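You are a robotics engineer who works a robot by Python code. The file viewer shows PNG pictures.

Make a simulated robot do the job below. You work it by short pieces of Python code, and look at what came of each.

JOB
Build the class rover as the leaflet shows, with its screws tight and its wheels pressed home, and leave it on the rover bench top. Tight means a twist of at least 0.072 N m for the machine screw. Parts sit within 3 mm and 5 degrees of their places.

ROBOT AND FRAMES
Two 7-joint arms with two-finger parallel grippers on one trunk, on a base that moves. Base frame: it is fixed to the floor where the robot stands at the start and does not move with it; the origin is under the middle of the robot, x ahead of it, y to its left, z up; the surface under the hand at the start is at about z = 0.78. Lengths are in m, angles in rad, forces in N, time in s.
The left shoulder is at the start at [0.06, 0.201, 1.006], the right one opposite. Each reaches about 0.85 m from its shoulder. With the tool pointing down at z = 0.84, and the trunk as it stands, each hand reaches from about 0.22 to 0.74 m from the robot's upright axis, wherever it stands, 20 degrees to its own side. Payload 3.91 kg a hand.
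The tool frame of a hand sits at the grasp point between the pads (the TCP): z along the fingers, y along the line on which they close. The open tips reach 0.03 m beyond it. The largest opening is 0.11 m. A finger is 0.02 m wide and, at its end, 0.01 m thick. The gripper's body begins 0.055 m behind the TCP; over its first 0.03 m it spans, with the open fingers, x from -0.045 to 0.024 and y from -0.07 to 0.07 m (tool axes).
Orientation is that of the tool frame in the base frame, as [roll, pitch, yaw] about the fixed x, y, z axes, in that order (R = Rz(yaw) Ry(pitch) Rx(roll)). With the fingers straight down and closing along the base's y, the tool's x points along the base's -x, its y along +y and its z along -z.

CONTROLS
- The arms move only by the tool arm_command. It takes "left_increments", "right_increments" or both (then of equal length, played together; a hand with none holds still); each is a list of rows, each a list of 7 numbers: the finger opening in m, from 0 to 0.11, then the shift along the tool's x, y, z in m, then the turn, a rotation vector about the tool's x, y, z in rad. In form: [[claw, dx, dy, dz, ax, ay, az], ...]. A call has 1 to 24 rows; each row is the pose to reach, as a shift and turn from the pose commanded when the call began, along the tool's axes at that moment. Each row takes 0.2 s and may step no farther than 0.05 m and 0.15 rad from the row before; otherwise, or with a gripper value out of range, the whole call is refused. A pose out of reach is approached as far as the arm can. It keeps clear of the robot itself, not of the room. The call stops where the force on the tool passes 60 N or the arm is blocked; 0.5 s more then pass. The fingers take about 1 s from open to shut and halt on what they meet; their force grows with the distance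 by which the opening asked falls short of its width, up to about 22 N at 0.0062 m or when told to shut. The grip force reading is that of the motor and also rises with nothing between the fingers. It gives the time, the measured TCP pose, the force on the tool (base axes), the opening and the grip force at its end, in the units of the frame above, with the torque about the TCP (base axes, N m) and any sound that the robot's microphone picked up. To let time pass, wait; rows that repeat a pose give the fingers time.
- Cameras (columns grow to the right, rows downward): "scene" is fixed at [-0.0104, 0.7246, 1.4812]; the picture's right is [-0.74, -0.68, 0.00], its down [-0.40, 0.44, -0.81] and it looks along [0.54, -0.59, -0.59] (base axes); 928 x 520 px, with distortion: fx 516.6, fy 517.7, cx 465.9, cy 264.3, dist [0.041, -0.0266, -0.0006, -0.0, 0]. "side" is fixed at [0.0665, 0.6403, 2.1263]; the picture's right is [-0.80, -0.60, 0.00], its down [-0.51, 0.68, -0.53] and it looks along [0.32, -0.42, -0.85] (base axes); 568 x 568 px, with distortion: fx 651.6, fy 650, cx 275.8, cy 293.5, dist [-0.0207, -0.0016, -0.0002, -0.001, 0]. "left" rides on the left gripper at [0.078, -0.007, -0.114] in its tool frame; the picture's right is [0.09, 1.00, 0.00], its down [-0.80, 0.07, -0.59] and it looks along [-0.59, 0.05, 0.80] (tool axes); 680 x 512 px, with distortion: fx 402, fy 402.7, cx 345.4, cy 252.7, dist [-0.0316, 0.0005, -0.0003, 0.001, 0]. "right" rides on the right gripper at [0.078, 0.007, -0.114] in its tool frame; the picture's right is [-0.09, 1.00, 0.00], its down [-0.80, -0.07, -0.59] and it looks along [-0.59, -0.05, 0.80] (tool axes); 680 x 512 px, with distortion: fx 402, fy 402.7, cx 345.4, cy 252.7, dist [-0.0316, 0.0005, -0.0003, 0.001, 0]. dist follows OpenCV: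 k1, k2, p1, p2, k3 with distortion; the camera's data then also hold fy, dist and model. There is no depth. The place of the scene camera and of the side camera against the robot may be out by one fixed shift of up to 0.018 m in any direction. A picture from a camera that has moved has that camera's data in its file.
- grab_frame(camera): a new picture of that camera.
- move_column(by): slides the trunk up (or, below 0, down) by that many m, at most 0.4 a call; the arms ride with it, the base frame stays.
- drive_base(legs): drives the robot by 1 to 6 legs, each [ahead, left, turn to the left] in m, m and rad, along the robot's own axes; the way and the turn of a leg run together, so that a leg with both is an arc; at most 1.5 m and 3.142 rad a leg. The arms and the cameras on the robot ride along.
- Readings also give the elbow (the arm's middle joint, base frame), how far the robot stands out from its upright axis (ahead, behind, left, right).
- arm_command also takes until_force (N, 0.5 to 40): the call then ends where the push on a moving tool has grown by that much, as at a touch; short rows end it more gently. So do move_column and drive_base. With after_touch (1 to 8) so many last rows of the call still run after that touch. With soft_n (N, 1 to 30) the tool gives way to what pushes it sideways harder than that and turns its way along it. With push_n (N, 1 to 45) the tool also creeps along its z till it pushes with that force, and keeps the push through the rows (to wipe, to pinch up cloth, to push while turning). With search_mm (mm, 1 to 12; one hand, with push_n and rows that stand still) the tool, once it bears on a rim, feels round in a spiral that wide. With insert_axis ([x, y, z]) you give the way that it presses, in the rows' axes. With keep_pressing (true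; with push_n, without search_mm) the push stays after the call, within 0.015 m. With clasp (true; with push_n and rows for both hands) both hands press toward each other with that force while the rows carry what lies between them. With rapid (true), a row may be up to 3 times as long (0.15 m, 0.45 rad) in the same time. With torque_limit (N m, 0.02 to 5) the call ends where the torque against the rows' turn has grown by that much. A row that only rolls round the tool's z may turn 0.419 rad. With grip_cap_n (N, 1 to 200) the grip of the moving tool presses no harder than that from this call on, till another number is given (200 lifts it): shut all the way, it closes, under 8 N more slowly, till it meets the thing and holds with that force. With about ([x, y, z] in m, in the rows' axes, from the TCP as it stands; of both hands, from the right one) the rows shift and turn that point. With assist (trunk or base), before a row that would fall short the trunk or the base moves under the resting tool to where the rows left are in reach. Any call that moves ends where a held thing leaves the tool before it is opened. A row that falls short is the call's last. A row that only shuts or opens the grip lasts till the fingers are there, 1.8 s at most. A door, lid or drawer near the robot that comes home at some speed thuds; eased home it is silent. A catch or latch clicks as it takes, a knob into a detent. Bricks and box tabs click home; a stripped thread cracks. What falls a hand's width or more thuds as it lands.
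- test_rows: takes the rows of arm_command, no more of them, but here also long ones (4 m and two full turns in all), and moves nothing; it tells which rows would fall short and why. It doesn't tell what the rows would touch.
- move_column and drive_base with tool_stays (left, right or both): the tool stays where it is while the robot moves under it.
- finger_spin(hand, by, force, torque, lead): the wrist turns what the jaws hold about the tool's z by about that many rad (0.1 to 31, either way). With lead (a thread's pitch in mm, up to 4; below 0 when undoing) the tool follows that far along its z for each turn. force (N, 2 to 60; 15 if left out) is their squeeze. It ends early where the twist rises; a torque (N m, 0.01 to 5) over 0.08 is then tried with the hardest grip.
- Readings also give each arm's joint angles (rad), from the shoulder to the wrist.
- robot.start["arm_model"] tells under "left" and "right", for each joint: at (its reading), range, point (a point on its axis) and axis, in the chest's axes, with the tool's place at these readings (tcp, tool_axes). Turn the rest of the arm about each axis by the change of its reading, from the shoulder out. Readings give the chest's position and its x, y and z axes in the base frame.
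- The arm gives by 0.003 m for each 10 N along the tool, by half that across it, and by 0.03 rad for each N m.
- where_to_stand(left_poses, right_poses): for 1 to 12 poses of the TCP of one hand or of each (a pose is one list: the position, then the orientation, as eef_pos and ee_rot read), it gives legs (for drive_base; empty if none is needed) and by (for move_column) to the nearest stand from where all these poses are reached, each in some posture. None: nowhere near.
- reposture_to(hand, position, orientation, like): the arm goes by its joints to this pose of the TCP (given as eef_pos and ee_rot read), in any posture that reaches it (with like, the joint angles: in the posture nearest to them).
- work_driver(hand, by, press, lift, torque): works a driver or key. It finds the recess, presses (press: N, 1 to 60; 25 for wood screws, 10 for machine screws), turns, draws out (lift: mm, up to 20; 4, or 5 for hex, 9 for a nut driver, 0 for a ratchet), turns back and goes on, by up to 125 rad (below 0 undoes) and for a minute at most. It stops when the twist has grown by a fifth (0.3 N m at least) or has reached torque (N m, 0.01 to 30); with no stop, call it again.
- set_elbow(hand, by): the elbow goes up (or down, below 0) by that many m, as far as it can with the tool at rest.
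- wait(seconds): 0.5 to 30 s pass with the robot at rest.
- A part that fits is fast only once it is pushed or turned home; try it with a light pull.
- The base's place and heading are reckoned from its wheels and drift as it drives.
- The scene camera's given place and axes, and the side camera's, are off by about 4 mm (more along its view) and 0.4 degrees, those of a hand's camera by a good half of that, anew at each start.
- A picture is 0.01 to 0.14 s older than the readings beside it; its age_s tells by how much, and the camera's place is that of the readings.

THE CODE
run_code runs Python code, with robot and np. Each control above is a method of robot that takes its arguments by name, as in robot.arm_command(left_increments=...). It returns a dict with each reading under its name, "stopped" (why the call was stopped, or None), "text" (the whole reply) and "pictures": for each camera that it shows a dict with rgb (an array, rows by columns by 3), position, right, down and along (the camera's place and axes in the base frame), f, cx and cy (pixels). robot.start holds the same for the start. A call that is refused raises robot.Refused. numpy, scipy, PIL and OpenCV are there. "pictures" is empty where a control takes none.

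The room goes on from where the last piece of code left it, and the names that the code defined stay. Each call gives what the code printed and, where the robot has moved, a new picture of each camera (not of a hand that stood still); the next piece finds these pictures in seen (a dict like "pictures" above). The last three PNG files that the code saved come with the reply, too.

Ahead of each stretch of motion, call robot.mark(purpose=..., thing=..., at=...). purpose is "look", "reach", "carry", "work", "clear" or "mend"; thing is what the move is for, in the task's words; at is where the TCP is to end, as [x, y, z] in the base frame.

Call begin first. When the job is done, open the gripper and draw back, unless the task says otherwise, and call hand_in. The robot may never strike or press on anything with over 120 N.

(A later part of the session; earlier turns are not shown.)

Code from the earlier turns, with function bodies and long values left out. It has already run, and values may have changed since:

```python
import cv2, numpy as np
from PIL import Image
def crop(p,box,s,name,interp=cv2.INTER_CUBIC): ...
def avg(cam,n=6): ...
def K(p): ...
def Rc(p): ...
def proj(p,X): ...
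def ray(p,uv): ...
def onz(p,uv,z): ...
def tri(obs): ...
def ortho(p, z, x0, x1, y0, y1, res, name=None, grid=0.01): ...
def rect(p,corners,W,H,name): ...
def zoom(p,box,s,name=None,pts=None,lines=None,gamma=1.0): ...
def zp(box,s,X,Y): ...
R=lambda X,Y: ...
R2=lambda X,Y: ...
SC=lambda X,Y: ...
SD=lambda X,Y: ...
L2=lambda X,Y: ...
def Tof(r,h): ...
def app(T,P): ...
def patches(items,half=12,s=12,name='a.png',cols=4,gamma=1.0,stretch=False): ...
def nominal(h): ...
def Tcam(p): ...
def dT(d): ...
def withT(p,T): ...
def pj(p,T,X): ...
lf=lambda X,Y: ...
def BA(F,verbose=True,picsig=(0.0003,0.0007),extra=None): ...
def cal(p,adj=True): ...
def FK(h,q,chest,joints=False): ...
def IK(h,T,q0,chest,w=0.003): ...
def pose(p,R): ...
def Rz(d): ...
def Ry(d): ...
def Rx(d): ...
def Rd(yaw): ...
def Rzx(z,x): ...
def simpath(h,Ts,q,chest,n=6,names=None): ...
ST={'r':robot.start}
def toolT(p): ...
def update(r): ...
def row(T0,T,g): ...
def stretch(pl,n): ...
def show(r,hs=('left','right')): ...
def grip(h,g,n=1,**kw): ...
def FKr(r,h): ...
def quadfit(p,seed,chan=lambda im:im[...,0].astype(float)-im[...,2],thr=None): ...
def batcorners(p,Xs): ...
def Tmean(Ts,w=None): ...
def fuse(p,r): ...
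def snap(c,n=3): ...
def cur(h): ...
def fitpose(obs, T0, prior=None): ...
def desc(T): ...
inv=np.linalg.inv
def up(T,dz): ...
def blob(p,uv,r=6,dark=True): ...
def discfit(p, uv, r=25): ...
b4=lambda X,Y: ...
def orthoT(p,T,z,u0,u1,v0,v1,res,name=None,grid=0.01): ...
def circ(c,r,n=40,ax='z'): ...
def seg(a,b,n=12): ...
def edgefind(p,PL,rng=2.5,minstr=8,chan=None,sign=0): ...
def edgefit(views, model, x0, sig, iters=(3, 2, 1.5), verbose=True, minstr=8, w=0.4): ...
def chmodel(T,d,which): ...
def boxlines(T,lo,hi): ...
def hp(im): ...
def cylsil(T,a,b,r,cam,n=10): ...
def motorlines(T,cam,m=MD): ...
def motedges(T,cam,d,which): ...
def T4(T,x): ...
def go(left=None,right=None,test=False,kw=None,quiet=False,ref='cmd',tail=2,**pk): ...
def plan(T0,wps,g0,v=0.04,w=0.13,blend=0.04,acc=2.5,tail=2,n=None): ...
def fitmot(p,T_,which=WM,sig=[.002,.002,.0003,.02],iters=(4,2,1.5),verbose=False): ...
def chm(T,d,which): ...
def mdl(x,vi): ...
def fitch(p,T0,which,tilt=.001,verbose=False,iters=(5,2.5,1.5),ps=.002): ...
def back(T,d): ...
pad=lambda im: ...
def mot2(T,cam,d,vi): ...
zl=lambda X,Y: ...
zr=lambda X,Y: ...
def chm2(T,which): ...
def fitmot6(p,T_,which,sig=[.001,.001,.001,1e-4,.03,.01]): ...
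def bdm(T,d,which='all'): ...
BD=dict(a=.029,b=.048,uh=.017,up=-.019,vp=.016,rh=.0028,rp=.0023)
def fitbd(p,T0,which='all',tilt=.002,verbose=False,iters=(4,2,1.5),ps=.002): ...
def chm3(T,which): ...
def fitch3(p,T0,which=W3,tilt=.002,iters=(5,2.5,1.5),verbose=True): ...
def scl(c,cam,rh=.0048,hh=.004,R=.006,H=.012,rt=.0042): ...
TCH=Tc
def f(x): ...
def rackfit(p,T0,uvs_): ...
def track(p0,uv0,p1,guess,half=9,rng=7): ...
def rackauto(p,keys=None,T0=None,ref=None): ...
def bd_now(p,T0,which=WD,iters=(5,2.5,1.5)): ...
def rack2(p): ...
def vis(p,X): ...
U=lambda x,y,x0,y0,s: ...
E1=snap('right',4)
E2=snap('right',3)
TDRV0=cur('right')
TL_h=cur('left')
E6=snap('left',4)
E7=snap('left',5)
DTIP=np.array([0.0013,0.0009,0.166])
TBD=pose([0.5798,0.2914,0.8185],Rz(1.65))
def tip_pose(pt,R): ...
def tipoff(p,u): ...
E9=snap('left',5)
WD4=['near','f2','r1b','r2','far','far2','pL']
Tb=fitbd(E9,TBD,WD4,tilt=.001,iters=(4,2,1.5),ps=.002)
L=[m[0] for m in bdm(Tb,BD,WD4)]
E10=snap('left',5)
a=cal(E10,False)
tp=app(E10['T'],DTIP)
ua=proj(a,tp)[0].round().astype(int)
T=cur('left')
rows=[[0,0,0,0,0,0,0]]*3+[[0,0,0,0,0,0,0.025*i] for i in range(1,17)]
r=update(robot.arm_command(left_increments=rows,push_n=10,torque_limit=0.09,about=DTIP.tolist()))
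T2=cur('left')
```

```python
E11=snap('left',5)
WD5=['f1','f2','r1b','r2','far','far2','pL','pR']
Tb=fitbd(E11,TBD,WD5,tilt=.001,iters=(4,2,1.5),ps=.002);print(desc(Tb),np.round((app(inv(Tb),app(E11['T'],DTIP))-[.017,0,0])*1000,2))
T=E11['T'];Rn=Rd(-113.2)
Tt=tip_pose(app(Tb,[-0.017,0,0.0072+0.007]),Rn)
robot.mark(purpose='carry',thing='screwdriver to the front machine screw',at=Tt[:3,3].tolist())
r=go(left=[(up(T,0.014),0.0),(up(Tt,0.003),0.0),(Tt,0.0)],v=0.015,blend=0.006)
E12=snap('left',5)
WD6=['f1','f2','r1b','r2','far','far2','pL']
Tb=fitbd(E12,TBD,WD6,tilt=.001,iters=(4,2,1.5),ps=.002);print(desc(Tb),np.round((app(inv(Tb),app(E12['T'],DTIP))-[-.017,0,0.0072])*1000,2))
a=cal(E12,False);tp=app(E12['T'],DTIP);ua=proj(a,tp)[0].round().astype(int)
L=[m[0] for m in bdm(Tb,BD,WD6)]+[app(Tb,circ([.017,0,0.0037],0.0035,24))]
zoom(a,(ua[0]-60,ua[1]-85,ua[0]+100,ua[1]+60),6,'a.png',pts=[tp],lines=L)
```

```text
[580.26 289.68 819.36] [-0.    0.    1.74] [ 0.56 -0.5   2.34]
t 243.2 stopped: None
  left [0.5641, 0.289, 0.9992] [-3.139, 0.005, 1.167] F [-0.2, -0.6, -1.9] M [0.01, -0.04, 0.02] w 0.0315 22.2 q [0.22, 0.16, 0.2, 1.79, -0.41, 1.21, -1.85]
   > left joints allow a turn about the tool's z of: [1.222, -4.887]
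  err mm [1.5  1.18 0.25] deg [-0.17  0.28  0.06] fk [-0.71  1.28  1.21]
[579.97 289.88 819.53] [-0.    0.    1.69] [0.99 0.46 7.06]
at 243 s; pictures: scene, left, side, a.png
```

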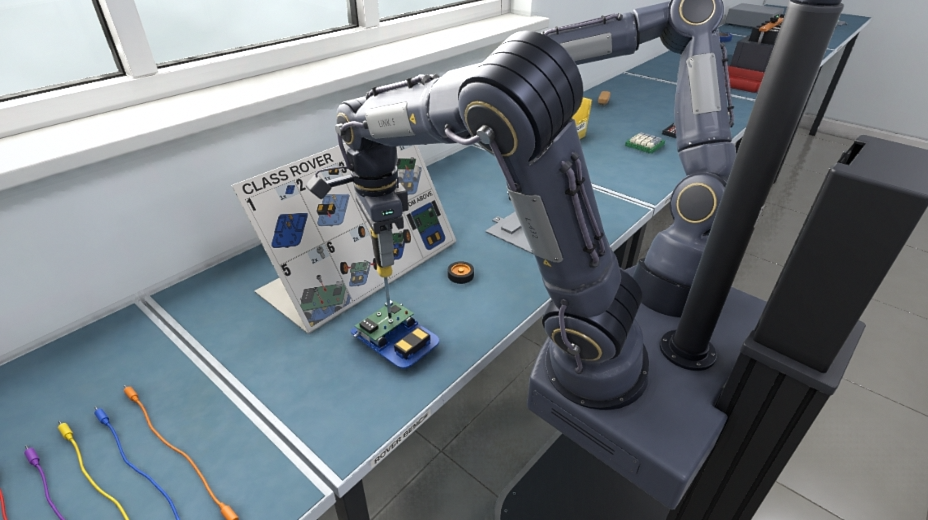

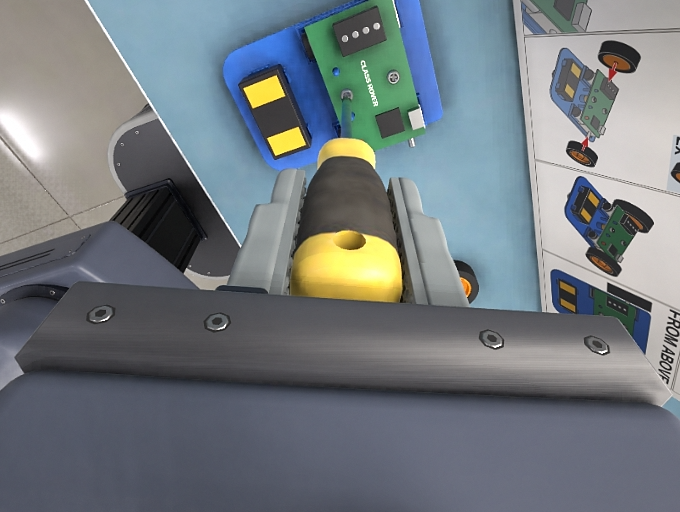

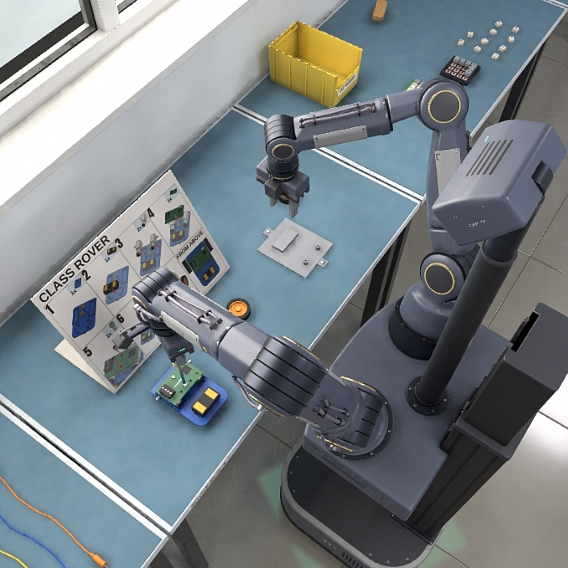

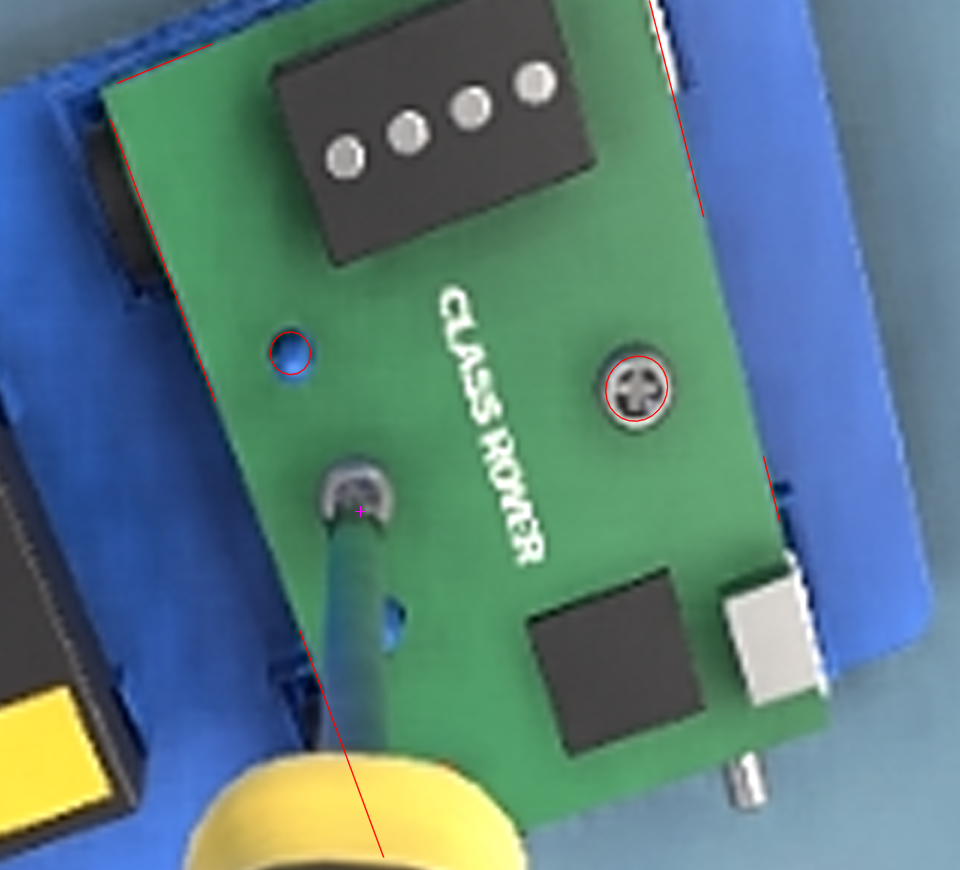

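```python
T=cur('left')
robot.mark(purpose='work',thing='front machine screw, tightened with the screwdriver',at=up(T,-0.012)[:3,3].tolist())
r=update(robot.work_driver(hand='left',by=45,press=10,lift=4,torque=0.11))
show(r,['left'])
E13=snap('left',5);print(desc(E13['T']),app(E13['T'],DTIP))
a=cal(E13,False);tp=app(E13['T'],DTIP);ua=proj(a,tp)[0].round().astype(int)
zoom(a,(ua[0]-80,ua[1]-70,ua[0]+80,ua[1]+70),6,'a.png',pts=[tp])
```

```text
t 296.5 stopped: None
  left [0.5619, 0.2898, 0.9968] [-3.136, 0.007, 0.678] F [0.2, 0.3, -0.5] M [0.02, 0.01, -0.01] w 0.0317 22.4 q [0.24, 0.17, 0.23, 1.8, -0.42, 1.21, -2.32]
   > turned: 12.147
[562.73 288.94 996.31] [-179.74    0.4    38.89] [0.5629 0.2889 0.8303]
at 297 s; pictures: scene, left, side, a.png
```

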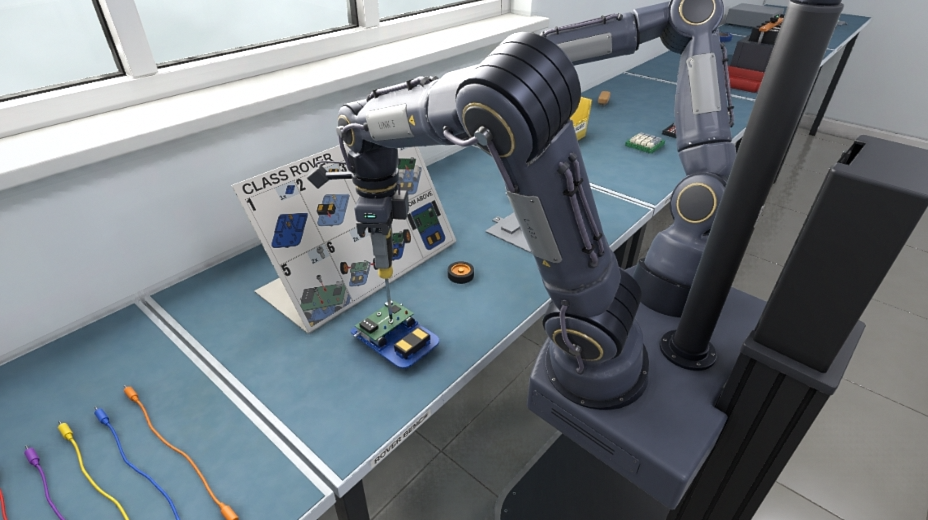

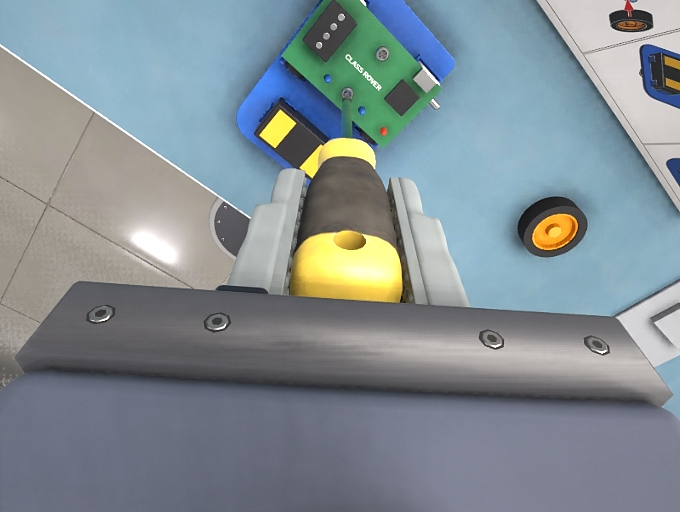

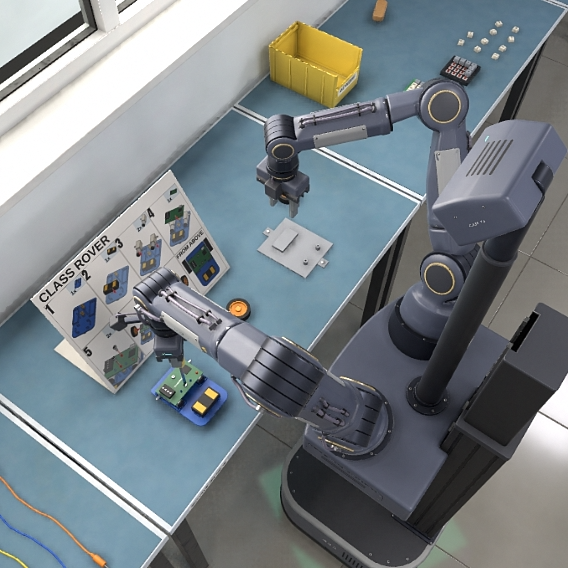

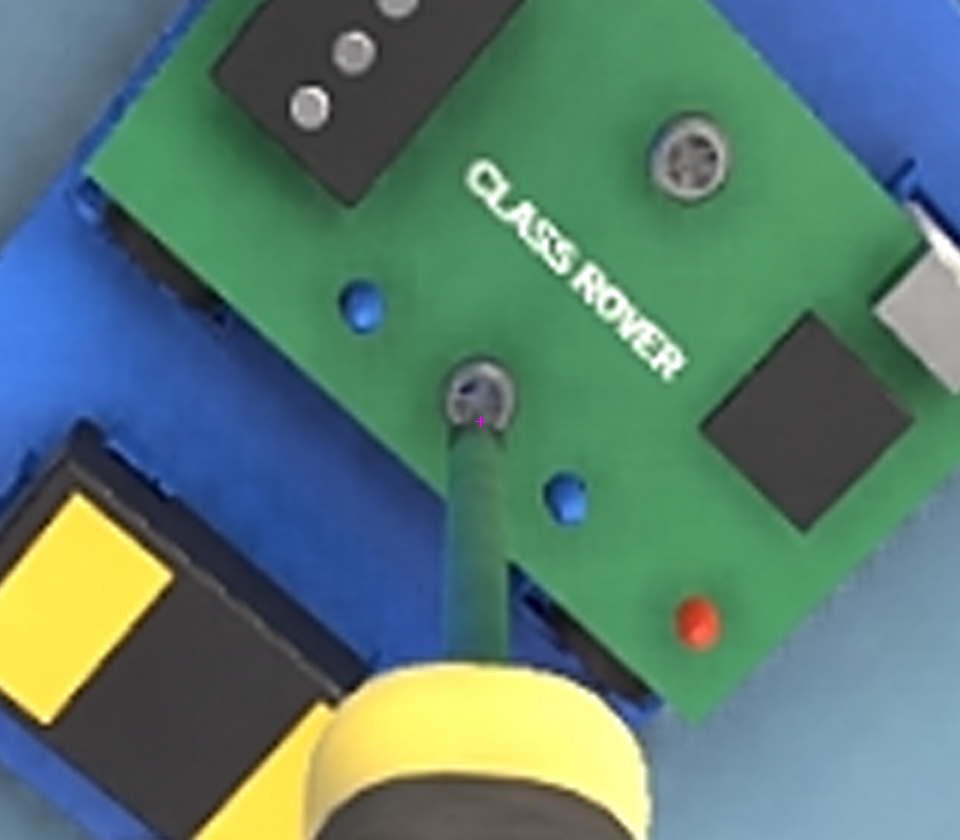

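```python
r=update(robot.work_driver(hand='left',by=45,press=10,lift=4,torque=0.11))
show(r,['left'])
E14=snap('left',5);print(desc(E14['T']),app(E14['T'],DTIP))
a=cal(E14,False);tp=app(E14['T'],DTIP);ua=proj(a,tp)[0].round().astype(int)
zoom(a,(ua[0]-80,ua[1]-70,ua[0]+80,ua[1]+70),6,'a.png',pts=[tp])
```

```text
t 337.6 stopped: the twist has grown
  left [0.5645, 0.2912, 0.9884] [-3.129, 0.007, 2.942] F [-0.2, -0.2, 0.1] M [-0.05, 0.07, -0.02] w 0.0317 21.7 q [0.06, 0.17, 0.0, 1.81, -0.37, 1.16, -0.11]
   > turned: 13.631
   > stopped: the twist has grown
[564.31 290.98 988.23] [-179.31    0.4   168.58] [0.564  0.2899 0.8222]
at 338 s; pictures: scene, left, side, a.png
```

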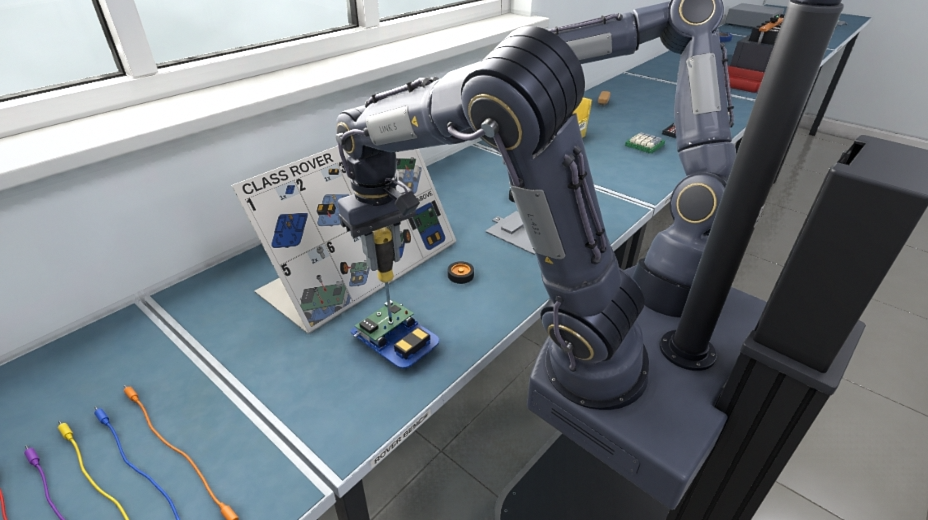

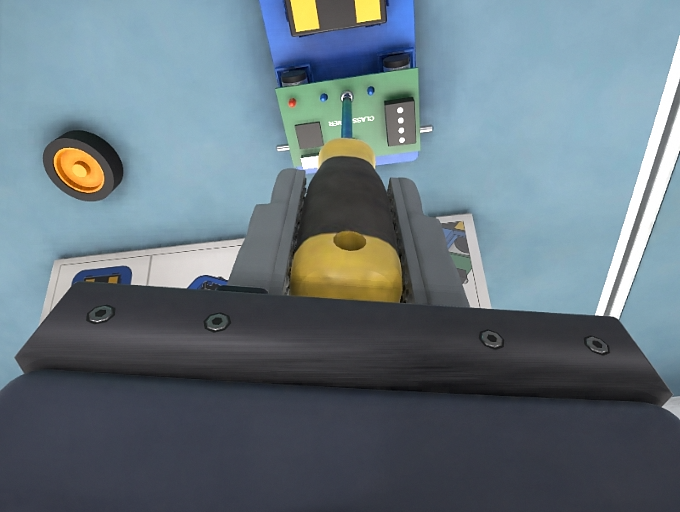

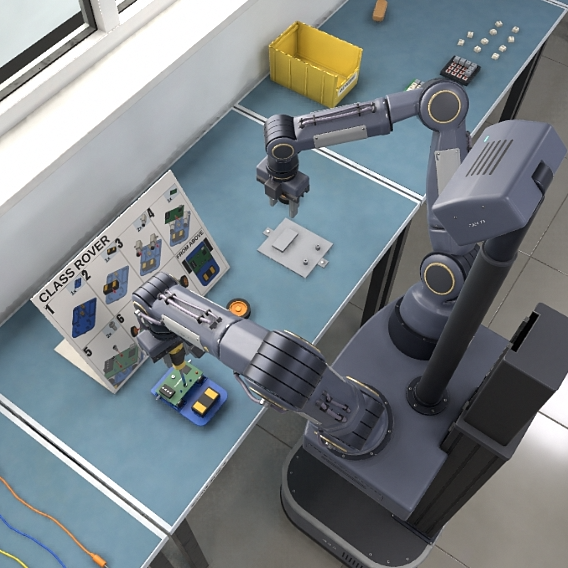

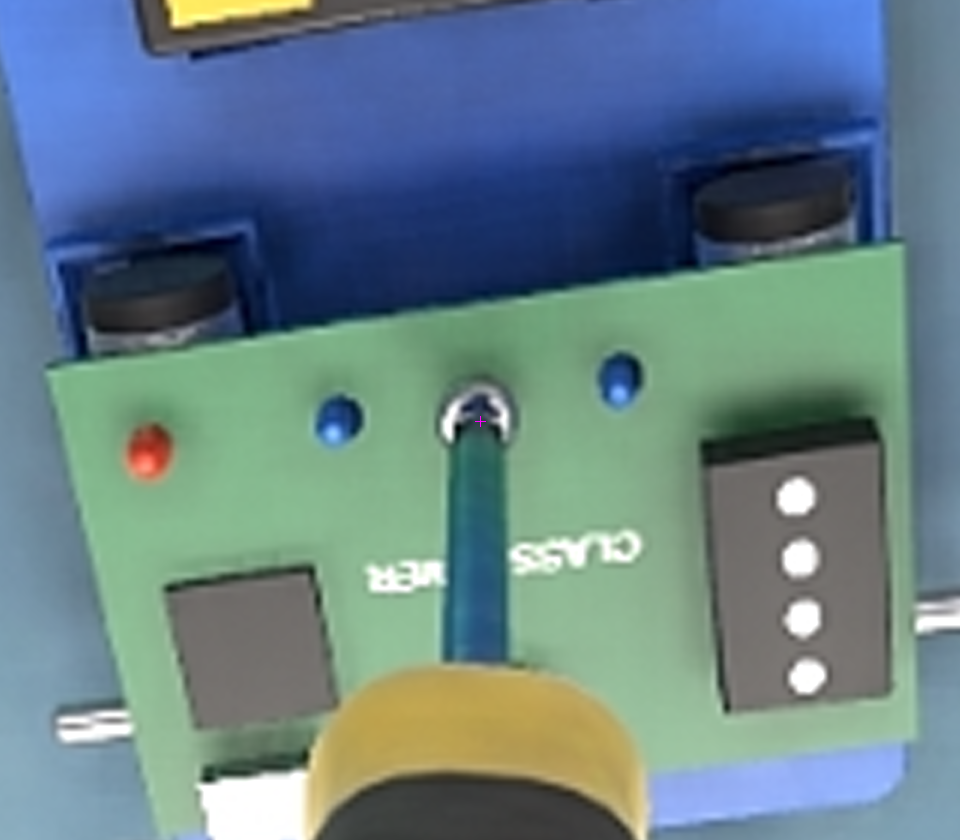

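```python
T=cur('left')
robot.mark(purpose='work',thing='front machine screw: check its twist',at=T[:3,3].tolist())
r=update(robot.arm_command(left_increments=rows,push_n=10,torque_limit=0.09,about=DTIP.tolist()))
show(r,['left'])
T2=cur('left');print(desc(T),desc(T2),app(T2,DTIP))
E15=snap('left',5)
```

```text
t 340.7 stopped: stopped in row 11 (left hand): the torque grew by the amount asked; the commanded pose is now the measured one
  left [0.565, 0.2919, 0.9873] [-3.126, 0.013, 2.776] F [0.8, 0.5, -0.4] M [0.03, 0.06, 0.0] w 0.0317 22.1 q [0.08, 0.17, 0.02, 1.81, -0.36, 1.16, -0.28]
   > left joints allow a turn about the tool's z of: [2.793, -3.316]
   > stopped in row 11 (left hand): the torque grew by the amount asked; the commanded pose is now the measured one
[564.31 290.98 988.23] [-179.31    0.4   168.58] [564.01 291.54 987.99] [-179.09    0.73  159.1 ] [0.5642 0.2896 0.822 ]
at 341 s; pictures: scene, left, side
```

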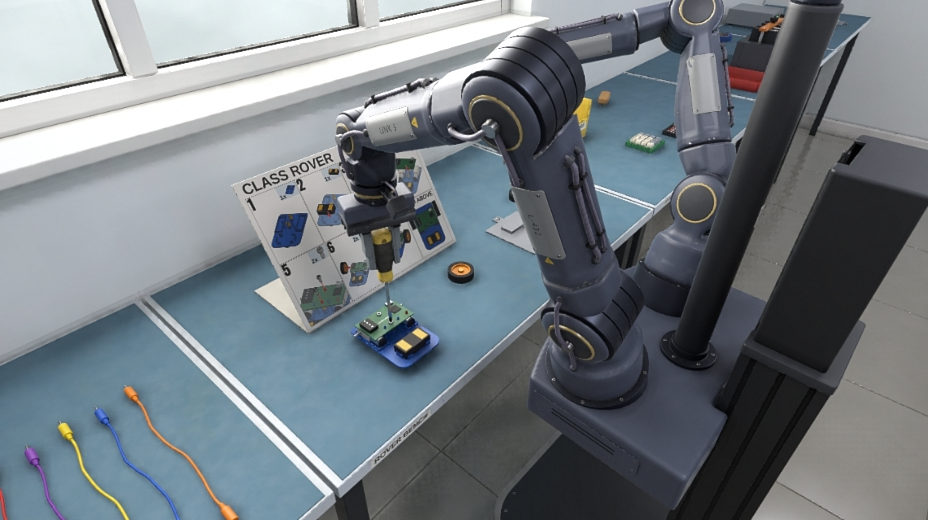

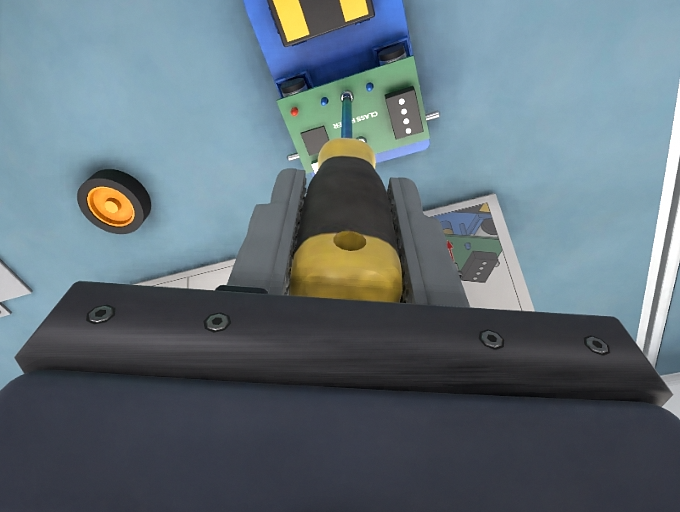

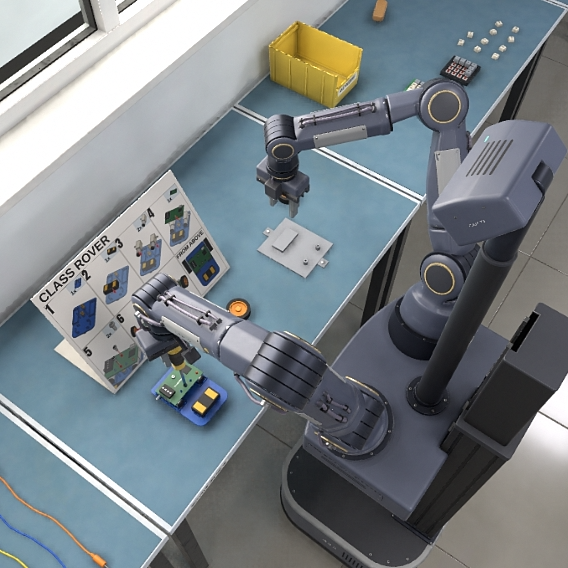

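```python
a=zoom(E10,(490,70,680,330),4);b=zoom(E11,(500,50,680,300),4)
h=max(a.shape[0],b.shape[0]);pad=lambda im:np.vstack([im,np.zeros((h-im.shape[0],im.shape[1],3),np.uint8)])
Image.fromarray(np.hstack([pad(a),pad(b)])).save('a.png')
def whm(c,d,cam,which=('top','rim','cap','bot'),T=None):
    # wheel frame: origin at the centre of the hole-side face, z toward the cap
    T=pose(c,np.eye(3)) if T is None else T
    cl=app(inv(T),cam);az=np.arctan2(cl[1],cl[0])
    arc=lambda r,z,a0,a1,n:np.c_[r*np.cos(np.linspace(a0,a1,n)),r*np.sin(np.linspace(a0,a1,n)),np.full(n,z)]
    M={'top':arc(d['R'],d['H'],az+1.7,az+2*np.pi-1.7,30),'bot':arc(d['R'],0,az-1.1,az+1.1,20),'rim':arc(d['r'],d['hr'],0,2*np.pi,40),'cap':arc(d['rc'],d['hc'],az+1.6,az+2*np.pi-1.6,10)}
    return [app(T,M[k]) for k in which]
WHD=dict(R=.0285,H=.0165,r=.020,hr=.0165,rc=.0055,hc=.0165)
W2=np.array([0.7255,-0.3057,0.777])
ims=[]
for p in (E1,E2):
    q=cal(p,False);u=proj(q,W2+[0,0,.008])[0].astype(int)
    ims.append(zoom(q,(u[0]-100,u[1]-100,u[0]+100,u[1]+100),4,lines=whm(W2,WHD,q['position']),gamma=.7))
Image.fromarray(np.hstack(ims)).save('b.png')
```

```text
at 341 s; pictures: a.png, b.png
```

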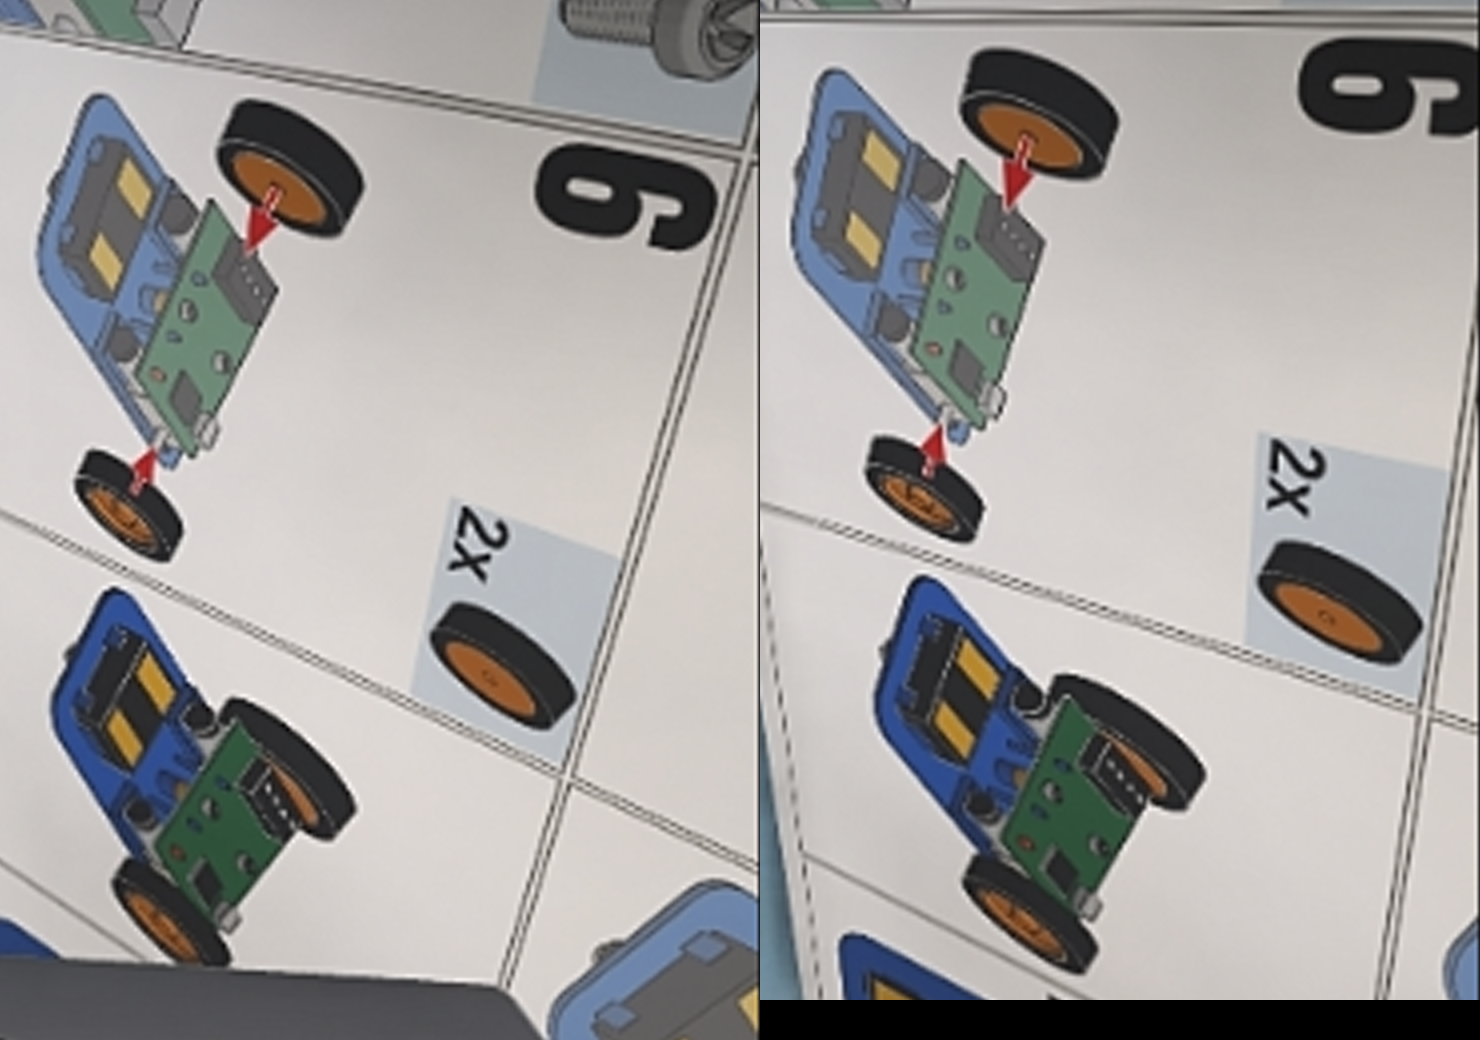

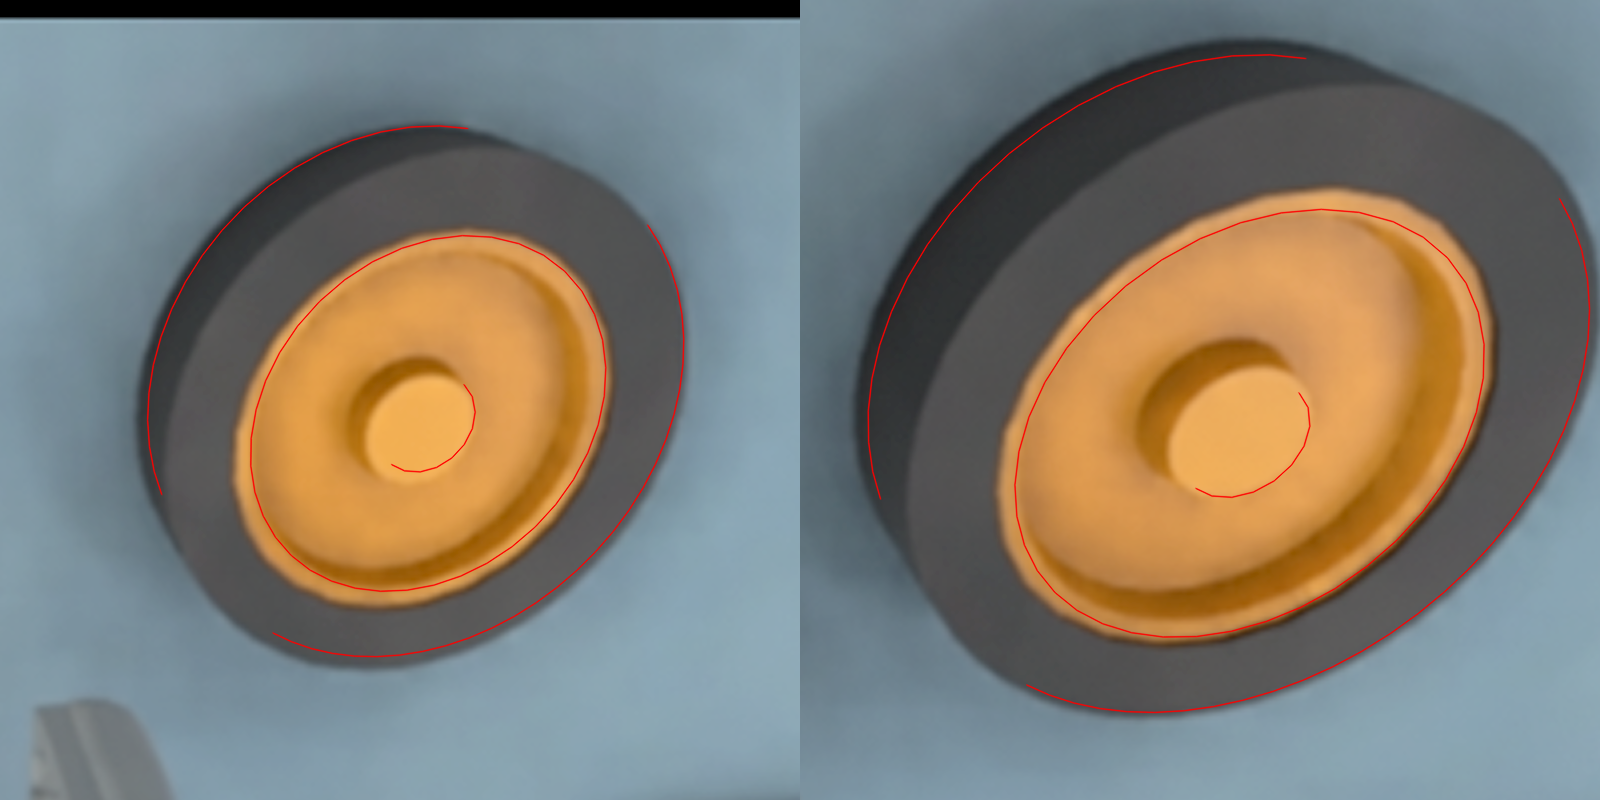

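```python
def whm2(T,d,cam,which=('top','near','rim','cap','bot')):
    cl=app(inv(T),cam);az=np.arctan2(cl[1],cl[0])
    arc=lambda r,z,a0,a1,n:np.c_[r*np.cos(np.linspace(a0,a1,n)),r*np.sin(np.linspace(a0,a1,n)),np.full(n,z)]
    M={'top':arc(d['R'],d['H'],az+1.5,az+2*np.pi-1.5,30),'near':arc(d['R'],d['H'],az-.9,az+.9,16),'bot':arc(d['R'],0,az-1.0,az+1.0,20),'rim':arc(d['r'],d['hr'],0,2*np.pi,40),'cap':arc(d['rc'],d['hc'],az-1,az+1,10)}
    return [app(T,M[k]) for k in which]
V2=[cal(p,False) for p in (E1,E2,E6,E7)]
V1=[cal(p,False) for p in (E9,E13,E14,E15)]
W1=np.array([0.6046,0.0594,0.777])
def mod(x,vi):
    d=dict(R=x[0],H=x[1],r=x[2],hr=x[3],rc=.0055,hc=x[3])
    c=(W2+[x[4],x[5],0] if vi<4 else W1+[x[6],x[7],0])+x[8+3*vi:11+3*vi]
    return whm2(pose(c,np.eye(3)),d,(V2+V1)[vi]['position'],('top','rim','bot')+(('near',) if vi<2 else ()))
x0=np.r_[.029,.0165,.021,.0165,np.zeros(4+24)];sg=np.r_[[.002]*4,[.004]*4,[.0007]*24]
x=edgefit(V2+V1,mod,x0,sg,iters=(6,3,2,1.5),verbose=True)
print(np.round(x[:8]*1000,2));print(np.round(x[8:].reshape(-1,3)*1000,1))
ims=[]
for vi in (1,3,5,7):
    q=(V2+V1)[vi];u=proj(q,(W2 if vi<4 else W1)+[0,0,.008])[0].astype(int);k=100 if vi<2 else 50
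    ims.append(zoom(q,(u[0]-k,u[1]-k,u[0]+k,u[1]+k),300//k,lines=mod(x,vi),gamma=.7))
Image.fromarray(np.vstack([np.hstack(ims[:2]),np.hstack(ims[2:])])).save('b.png')
xw=x
```

```text
res [(0, 0, 30, -0.05, 0.09), (0, 1, 40, 0.21, 0.28), (0, 2, 20, -0.18, 0.09), (0, 3, 16, 0.09, 0.14), (1, 0, 30, 0.03, 0.09), (1, 1, 40, -0.02, 0.43), (1, 2, 20, -0.08, 0.09), (1, 3, 16, 0.09, 0.12), (2, 0, 30, -0.0, 0.1), (2, 1, 40, -0.12, 0.21), (2, 2, 20, 0.04, 0.09), (3, 0, 30, -0.02, 0.09), (3, 1, 40, -0.13, 0.17), (3, 2, 20, 0.03, 0.09), (4, 0, 30, 0.02, 0.09), (4, 1, 40, -0.04, 0.22), (4, 2, 20, 0.01, 0.09), (5, 0, 30, 0.04, 0.1), (5, 1, 40, -0.02, 0.22), (5, 2, 20, 0.01, 0.13), (6, 0, 30, 0.04, 0.08), (6, 1, 40, -0.1, 0.2), (6, 2, 20, 0.05, 0.1), (7, 0, 30, -0.0, 0.1), (7, 1, 40, -0.07, 0.21), (7, 2, 20, 0.03, 0.12)]
sd [0.05 0.09 0.03 0.08 0.42 1.32 0.67 0.51 0.43 1.32 0.31 0.44 1.32 0.22
 0.46 1.48 0.63 0.46 1.52 0.67 0.68 0.54 0.59 0.67 0.49 0.55 0.68 0.48
 0.48 0.68 0.48 0.48]
[28.98 17.89 20.71 17.09  1.55 -2.09  0.3  -3.15]
[[-0.2  2.1  1.4]
 [-0.5  1.1  0.3]
 [ 0.4 -2.4  2.8]
 [ 0.3 -1.6  2.4]
 [-0.9 -0.5  0.8]
 [-0.7 -0.1  0.6]
 [ 0.9  0.3  0.1]
 [ 0.8  0.2 -0.1]]
at 341 s; pictures: b.png
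```

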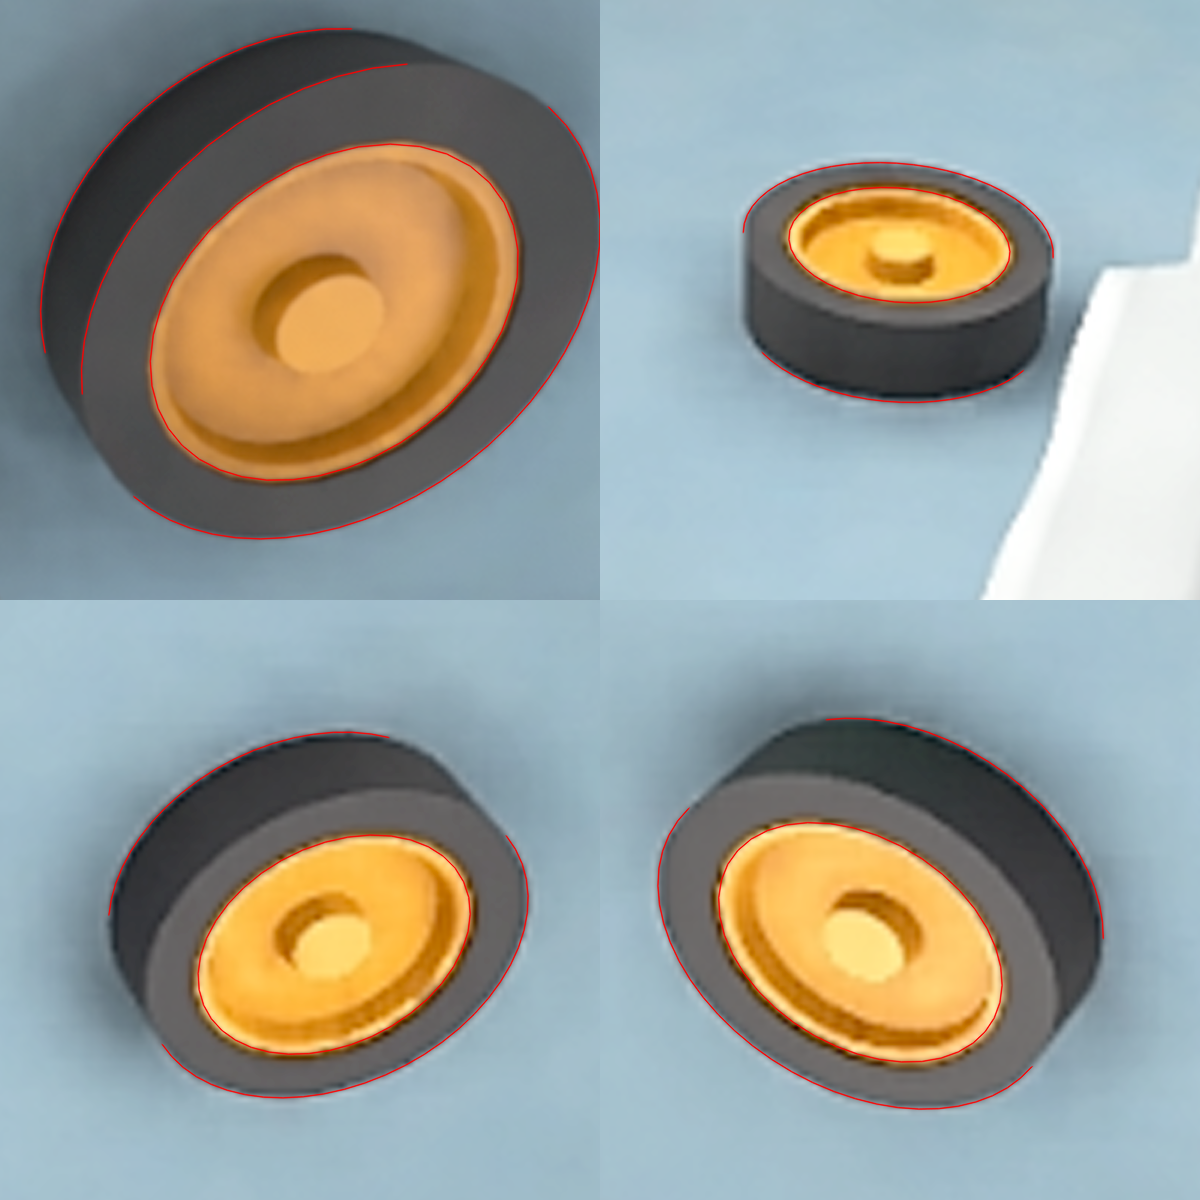

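```python
WHD=dict(R=.029,H=.0179,r=.0207,hr=.0171,rc=.0055,hc=.0171)
W1=np.array([0.6049,0.0563,0.777]);W2=np.array([0.7267,-0.3063,0.777])
def tool_in_wheel(al,dl=0.004,zc=0.0025):
    a=np.radians(al);z=np.array([np.sin(a),0,-np.cos(a)]);x=np.array([-np.cos(a),0,-np.sin(a)])
    corner=np.array([-dl,0,zc]);tcp=corner-0.01*x-0.03*z
    return pose(tcp,Rzx(z,x))
def wheel_mount(side,v,Tc,dz=0.0):
    # wheel frame on the shaft: z outward, x (the lean direction h) down
    return Tc@pose([0.0453,side*v,0.0108+dz],Rzx([0,side,0],[0,0,-1]))
ch=np.array(ST['r']['chest position'])
qL=np.array([-0.08,0.85,0.14,1.8,1.5,1.07,0.67]);qR=np.array([0.33,1.15,0.54,0.84,-0.88,1.3,-1.41])
for al in (25,32):
  G=tool_in_wheel(al);print('alpha',al,desc(G))
  for hl in (0,45):
    Tp=pose(W1,Rz(hl))@G
    simpath('left',[back(TL_h,0.08),up(Tp,0.05),Tp,up(Tp,0.1),up(wheel_mount(1,0.09,TCH),0.08)@G,wheel_mount(1,0.09,TCH)@G,wheel_mount(1,0.052,TCH)@G],qL,ch,names=['h%d'%hl,'hov','pick','up','over','pre','home'])
  for hr_ in (0,-30):
    Tp=pose(W2,Rz(hr_))@G
    simpath('right',[up(TDRV0,0.06),up(Tp,0.05),Tp,up(Tp,0.1),up(wheel_mount(-1,0.09,TCH),0.08)@G,wheel_mount(-1,0.09,TCH)@G,wheel_mount(-1,0.052,TCH)@G],qR,ch,names=['h%d'%hr_,'hov','pick','up','over','pre','home'])
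```

```text
alpha 25 [-7.62  0.   33.92] [180.  25. 180.]
l h0 err 0.0000 [0.05 0.77 0.06 1.83 1.35 1.22 0.72] elb [0.45 0.3  1.23] wr [0.61 0.2  0.99]
l hov err 0.0001 [-1.06  0.79 -0.73  2.08 -0.09  0.19  0.56] elb [0.33 0.09 1.3 ] wr [0.51 0.06 1.05]
l pick err 0.0000 [-0.97  0.92 -0.66  2.09 -0.06  0.04  0.57] elb [0.37 0.06 1.27] wr [0.51 0.06 1.  ]
l up err 0.0000 [-1.15  0.66 -0.8   2.05 -0.12  0.36  0.55] elb [0.3  0.11 1.32] wr [0.51 0.06 1.1 ]
l over err 0.0001 [ 0.51  0.88 -0.58  1.15  0.86  1.92  0.54] elb [0.45 0.4  1.16] wr [0.59 0.6  0.98]
l pre err 0.0000 [ 0.57  1.05 -0.56  1.09  0.88  1.84  0.46] elb [0.46 0.41 1.11] wr [0.59 0.6  0.9 ]
l home err 0.0000 [ 0.5   1.01 -0.55  1.24  0.89  1.75  0.43] elb [0.47 0.39 1.13] wr [0.59 0.56 0.9 ]
l h45 err 0.0000 [0.05 0.77 0.06 1.83 1.35 1.22 0.72] elb [0.45 0.3  1.23] wr [0.61 0.2  0.99]
l hov err 0.0000 [-1.2   1.   -0.83  1.87 -0.08  0.59  1.41] elb [0.32 0.02 1.27] wr [ 0.54 -0.01  1.05]
l pick err 0.0000 [-1.14  1.12 -0.78  1.88 -0.05  0.47  1.44] elb [ 0.34 -0.01  1.24] wr [ 0.54 -0.01  1.  ]
l up err 0.0000 [-1.25  0.89 -0.89  1.84 -0.11  0.73  1.38] elb [0.3  0.04 1.29] wr [ 0.54 -0.01  1.1 ]
l over err 0.0000 [ 0.54  0.87 -0.52  1.15  0.83  1.89  0.56] elb [0.44 0.4  1.17] wr [0.59 0.6  0.98]
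l pre err 0.0000 [ 0.6   1.04 -0.5   1.09  0.85  1.82  0.48] elb [0.46 0.41 1.11] wr [0.59 0.6  0.9 ]
l home err 0.0000 [ 0.53  0.99 -0.5   1.24  0.86  1.73  0.45] elb [0.46 0.4  1.13] wr [0.59 0.56 0.9 ]
r h0 err 0.0000 [ 0.3   1.09  0.56  0.79 -0.85  1.41 -1.43] elb [ 0.5  -0.34  1.12] wr [ 0.81 -0.29  1.07]
r hov err 0.0001 [ 0.3   0.6   0.14  1.7  -0.75  0.44  0.34] elb [ 0.4  -0.35  1.25] wr [ 0.63 -0.31  1.05]
r pick err 0.0000 [ 0.27  0.7   0.04  1.71 -0.82  0.31  0.41] elb [ 0.43 -0.34  1.23] wr [ 0.63 -0.31  1.  ]
r up err 0.0000 [ 0.32  0.51  0.21  1.67 -0.67  0.57  0.27] elb [ 0.37 -0.35  1.27] wr [ 0.63 -0.31  1.1 ]
r over err 0.0000 [0.09 1.14 0.7  1.68 0.49 0.33 1.3 ] elb [ 0.52 -0.28  1.13] wr [ 0.61 -0.02  0.98]
r pre err 0.0000 [0.16 1.35 0.69 1.63 0.43 0.28 1.16] elb [ 0.54 -0.28  1.06] wr [ 0.61 -0.02  0.9 ]
r home err 0.0000 [0.07 1.4  0.69 1.56 0.44 0.24 1.18] elb [ 0.55 -0.24  1.05] wr [0.61 0.02 0.9 ]
r h-30 err 0.0000 [ 0.3   1.09  0.56  0.79 -0.85  1.41 -1.43] elb [ 0.5  -0.34  1.12] wr [ 0.81 -0.29  1.07]
r hov err 0.0001 [ 0.01  0.64 -0.11  1.69 -0.94  0.54  1.12] elb [ 0.42 -0.3   1.26] wr [ 0.65 -0.26  1.05]
r pick err 0.0000 [-0.01  0.76 -0.2   1.69 -1.02  0.41  1.25] elb [ 0.45 -0.28  1.24] wr [ 0.65 -0.26  1.  ]
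r up err 0.0000 [ 0.02  0.55 -0.05  1.65 -0.85  0.66  1.02] elb [ 0.39 -0.3   1.28] wr [ 0.65 -0.26  1.1 ]
r over err 0.0000 [0.12 1.16 0.74 1.68 0.36 0.32 1.4 ] elb [ 0.53 -0.28  1.12] wr [ 0.61 -0.02  0.98]
r pre err 0.0000 [0.19 1.37 0.72 1.63 0.3  0.26 1.27] elb [ 0.54 -0.28  1.05] wr [ 0.61 -0.02  0.9 ]
r home err 0.0000 [0.09 1.41 0.72 1.56 0.31 0.23 1.29] elb [ 0.55 -0.25  1.05] wr [0.61 0.02 0.9 ]
alpha 32 [-11.42   0.    33.24] [180.  32. 180.]
l h0 err 0.0000 [0.05 0.77 0.06 1.83 1.35 1.22 0.72] elb [0.45 0.3  1.23] wr [0.61 0.2  0.99]
l hov err 0.0001 [-1.17  0.85 -0.82  2.17  0.03  0.02  0.52] elb [0.32 0.06 1.3 ] wr [0.48 0.06 1.03]
l pick err 0.0000 [-1.07  0.99 -0.73  2.17  0.05 -0.14  0.55] elb [0.35 0.03 1.27] wr [0.48 0.06 0.98]
l up err 0.0000 [-1.29  0.73 -0.94  2.14 -0.01  0.19  0.51] elb [0.28 0.08 1.32] wr [0.48 0.06 1.08]
l over err 0.0001 [ 0.42  0.84 -0.68  1.2   0.84  1.84  0.52] elb [0.45 0.38 1.18] wr [0.59 0.59 1.  ]
l pre err 0.0000 [ 0.49  1.   -0.65  1.17  0.88  1.75  0.43] elb [0.47 0.39 1.13] wr [0.59 0.59 0.92]
l home err 0.0000 [ 0.41  0.96 -0.64  1.3   0.89  1.67  0.42] elb [0.47 0.37 1.15] wr [0.59 0.55 0.92]
l h45 err 0.0000 [0.05 0.77 0.06 1.83 1.35 1.22 0.72] elb [0.45 0.3  1.23] wr [0.61 0.2  0.99]
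l hov err 0.0000 [-1.31  1.1  -0.9   1.89 -0.09  0.56  1.49] elb [ 0.3  -0.02  1.25] wr [ 0.52 -0.03  1.03]
l pick err 0.0000 [-1.26  1.22 -0.85  1.89 -0.05  0.45  1.53] elb [ 0.32 -0.04  1.22] wr [ 0.52 -0.03  0.98]
l up err 0.0000 [-1.36  0.99 -0.96  1.87 -0.12  0.69  1.45] elb [0.28 0.01 1.28] wr [ 0.52 -0.03  1.08]
l over err 0.0001 [ 0.47  0.82 -0.58  1.2   0.78  1.81  0.56] elb [0.44 0.39 1.19] wr [0.59 0.59 1.  ]
l pre err 0.0000 [ 0.53  0.98 -0.55  1.17  0.81  1.72  0.47] elb [0.46 0.4  1.14] wr [0.59 0.59 0.92]
l home err 0.0000 [ 0.46  0.94 -0.55  1.3   0.82  1.63  0.45] elb [0.46 0.38 1.15] wr [0.59 0.55 0.92]
r h0 err 0.0000 [ 0.3   1.09  0.56  0.79 -0.85  1.41 -1.43] elb [ 0.5  -0.34  1.12] wr [ 0.81 -0.29  1.07]
r hov err 0.0001 [ 0.16  0.57 -0.08  1.8  -0.72  0.19  0.34] elb [ 0.4  -0.33  1.26] wr [ 0.61 -0.31  1.03]
r pick err 0.0000 [ 0.1   0.7  -0.22  1.81 -0.73  0.03  0.4 ] elb [ 0.43 -0.31  1.24] wr [ 0.61 -0.31  0.98]
r up err 0.0000 [ 0.2   0.46  0.02  1.78 -0.64  0.34  0.26] elb [ 0.37 -0.33  1.28] wr [ 0.61 -0.31  1.08]
r over err 0.0000 [-0.08  1.02  0.52  1.66  0.56  0.38  1.37] elb [ 0.51 -0.24  1.18] wr [ 0.61 -0.    1.  ]
r pre err 0.0000 [0.02 1.23 0.55 1.63 0.52 0.29 1.22] elb [ 0.54 -0.24  1.11] wr [ 0.61 -0.    0.92]
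r home err 0.0000 [-0.08  1.28  0.54  1.56  0.54  0.27  1.26] elb [ 0.54 -0.21  1.11] wr [0.61 0.03 0.92]
r h-30 err 0.0000 [ 0.3   1.09  0.56  0.79 -0.85  1.41 -1.43] elb [ 0.5  -0.34  1.12] wr [ 0.81 -0.29  1.07]
r hov err 0.0002 [-0.18  0.66 -0.35  1.79 -1.14  0.37  1.41] elb [ 0.42 -0.26  1.27] wr [ 0.62 -0.25  1.03]
r pick err 0.0000 [-0.26  0.81 -0.52  1.79 -1.3   0.2   1.66] elb [ 0.46 -0.22  1.25] wr [ 0.62 -0.25  0.98]
r up err 0.0000 [-0.15  0.54 -0.26  1.76 -1.01  0.51  1.23] elb [ 0.39 -0.28  1.29] wr [ 0.62 -0.25  1.08]
r over err 0.0000 [-0.01  1.06  0.62  1.66  0.33  0.35  1.54] elb [ 0.51 -0.25  1.16] wr [ 0.61 -0.    1.  ]
r pre err 0.0000 [0.06 1.26 0.62 1.63 0.28 0.27 1.41] elb [ 0.54 -0.26  1.1 ] wr [ 0.61 -0.    0.92]
r home err 0.0000 [-0.04  1.31  0.61  1.56  0.3   0.25  1.45] elb [ 0.54 -0.22  1.09] wr [0.61 0.03 0.92]
at 341 s; pictures: none, as the robot has not moved
```

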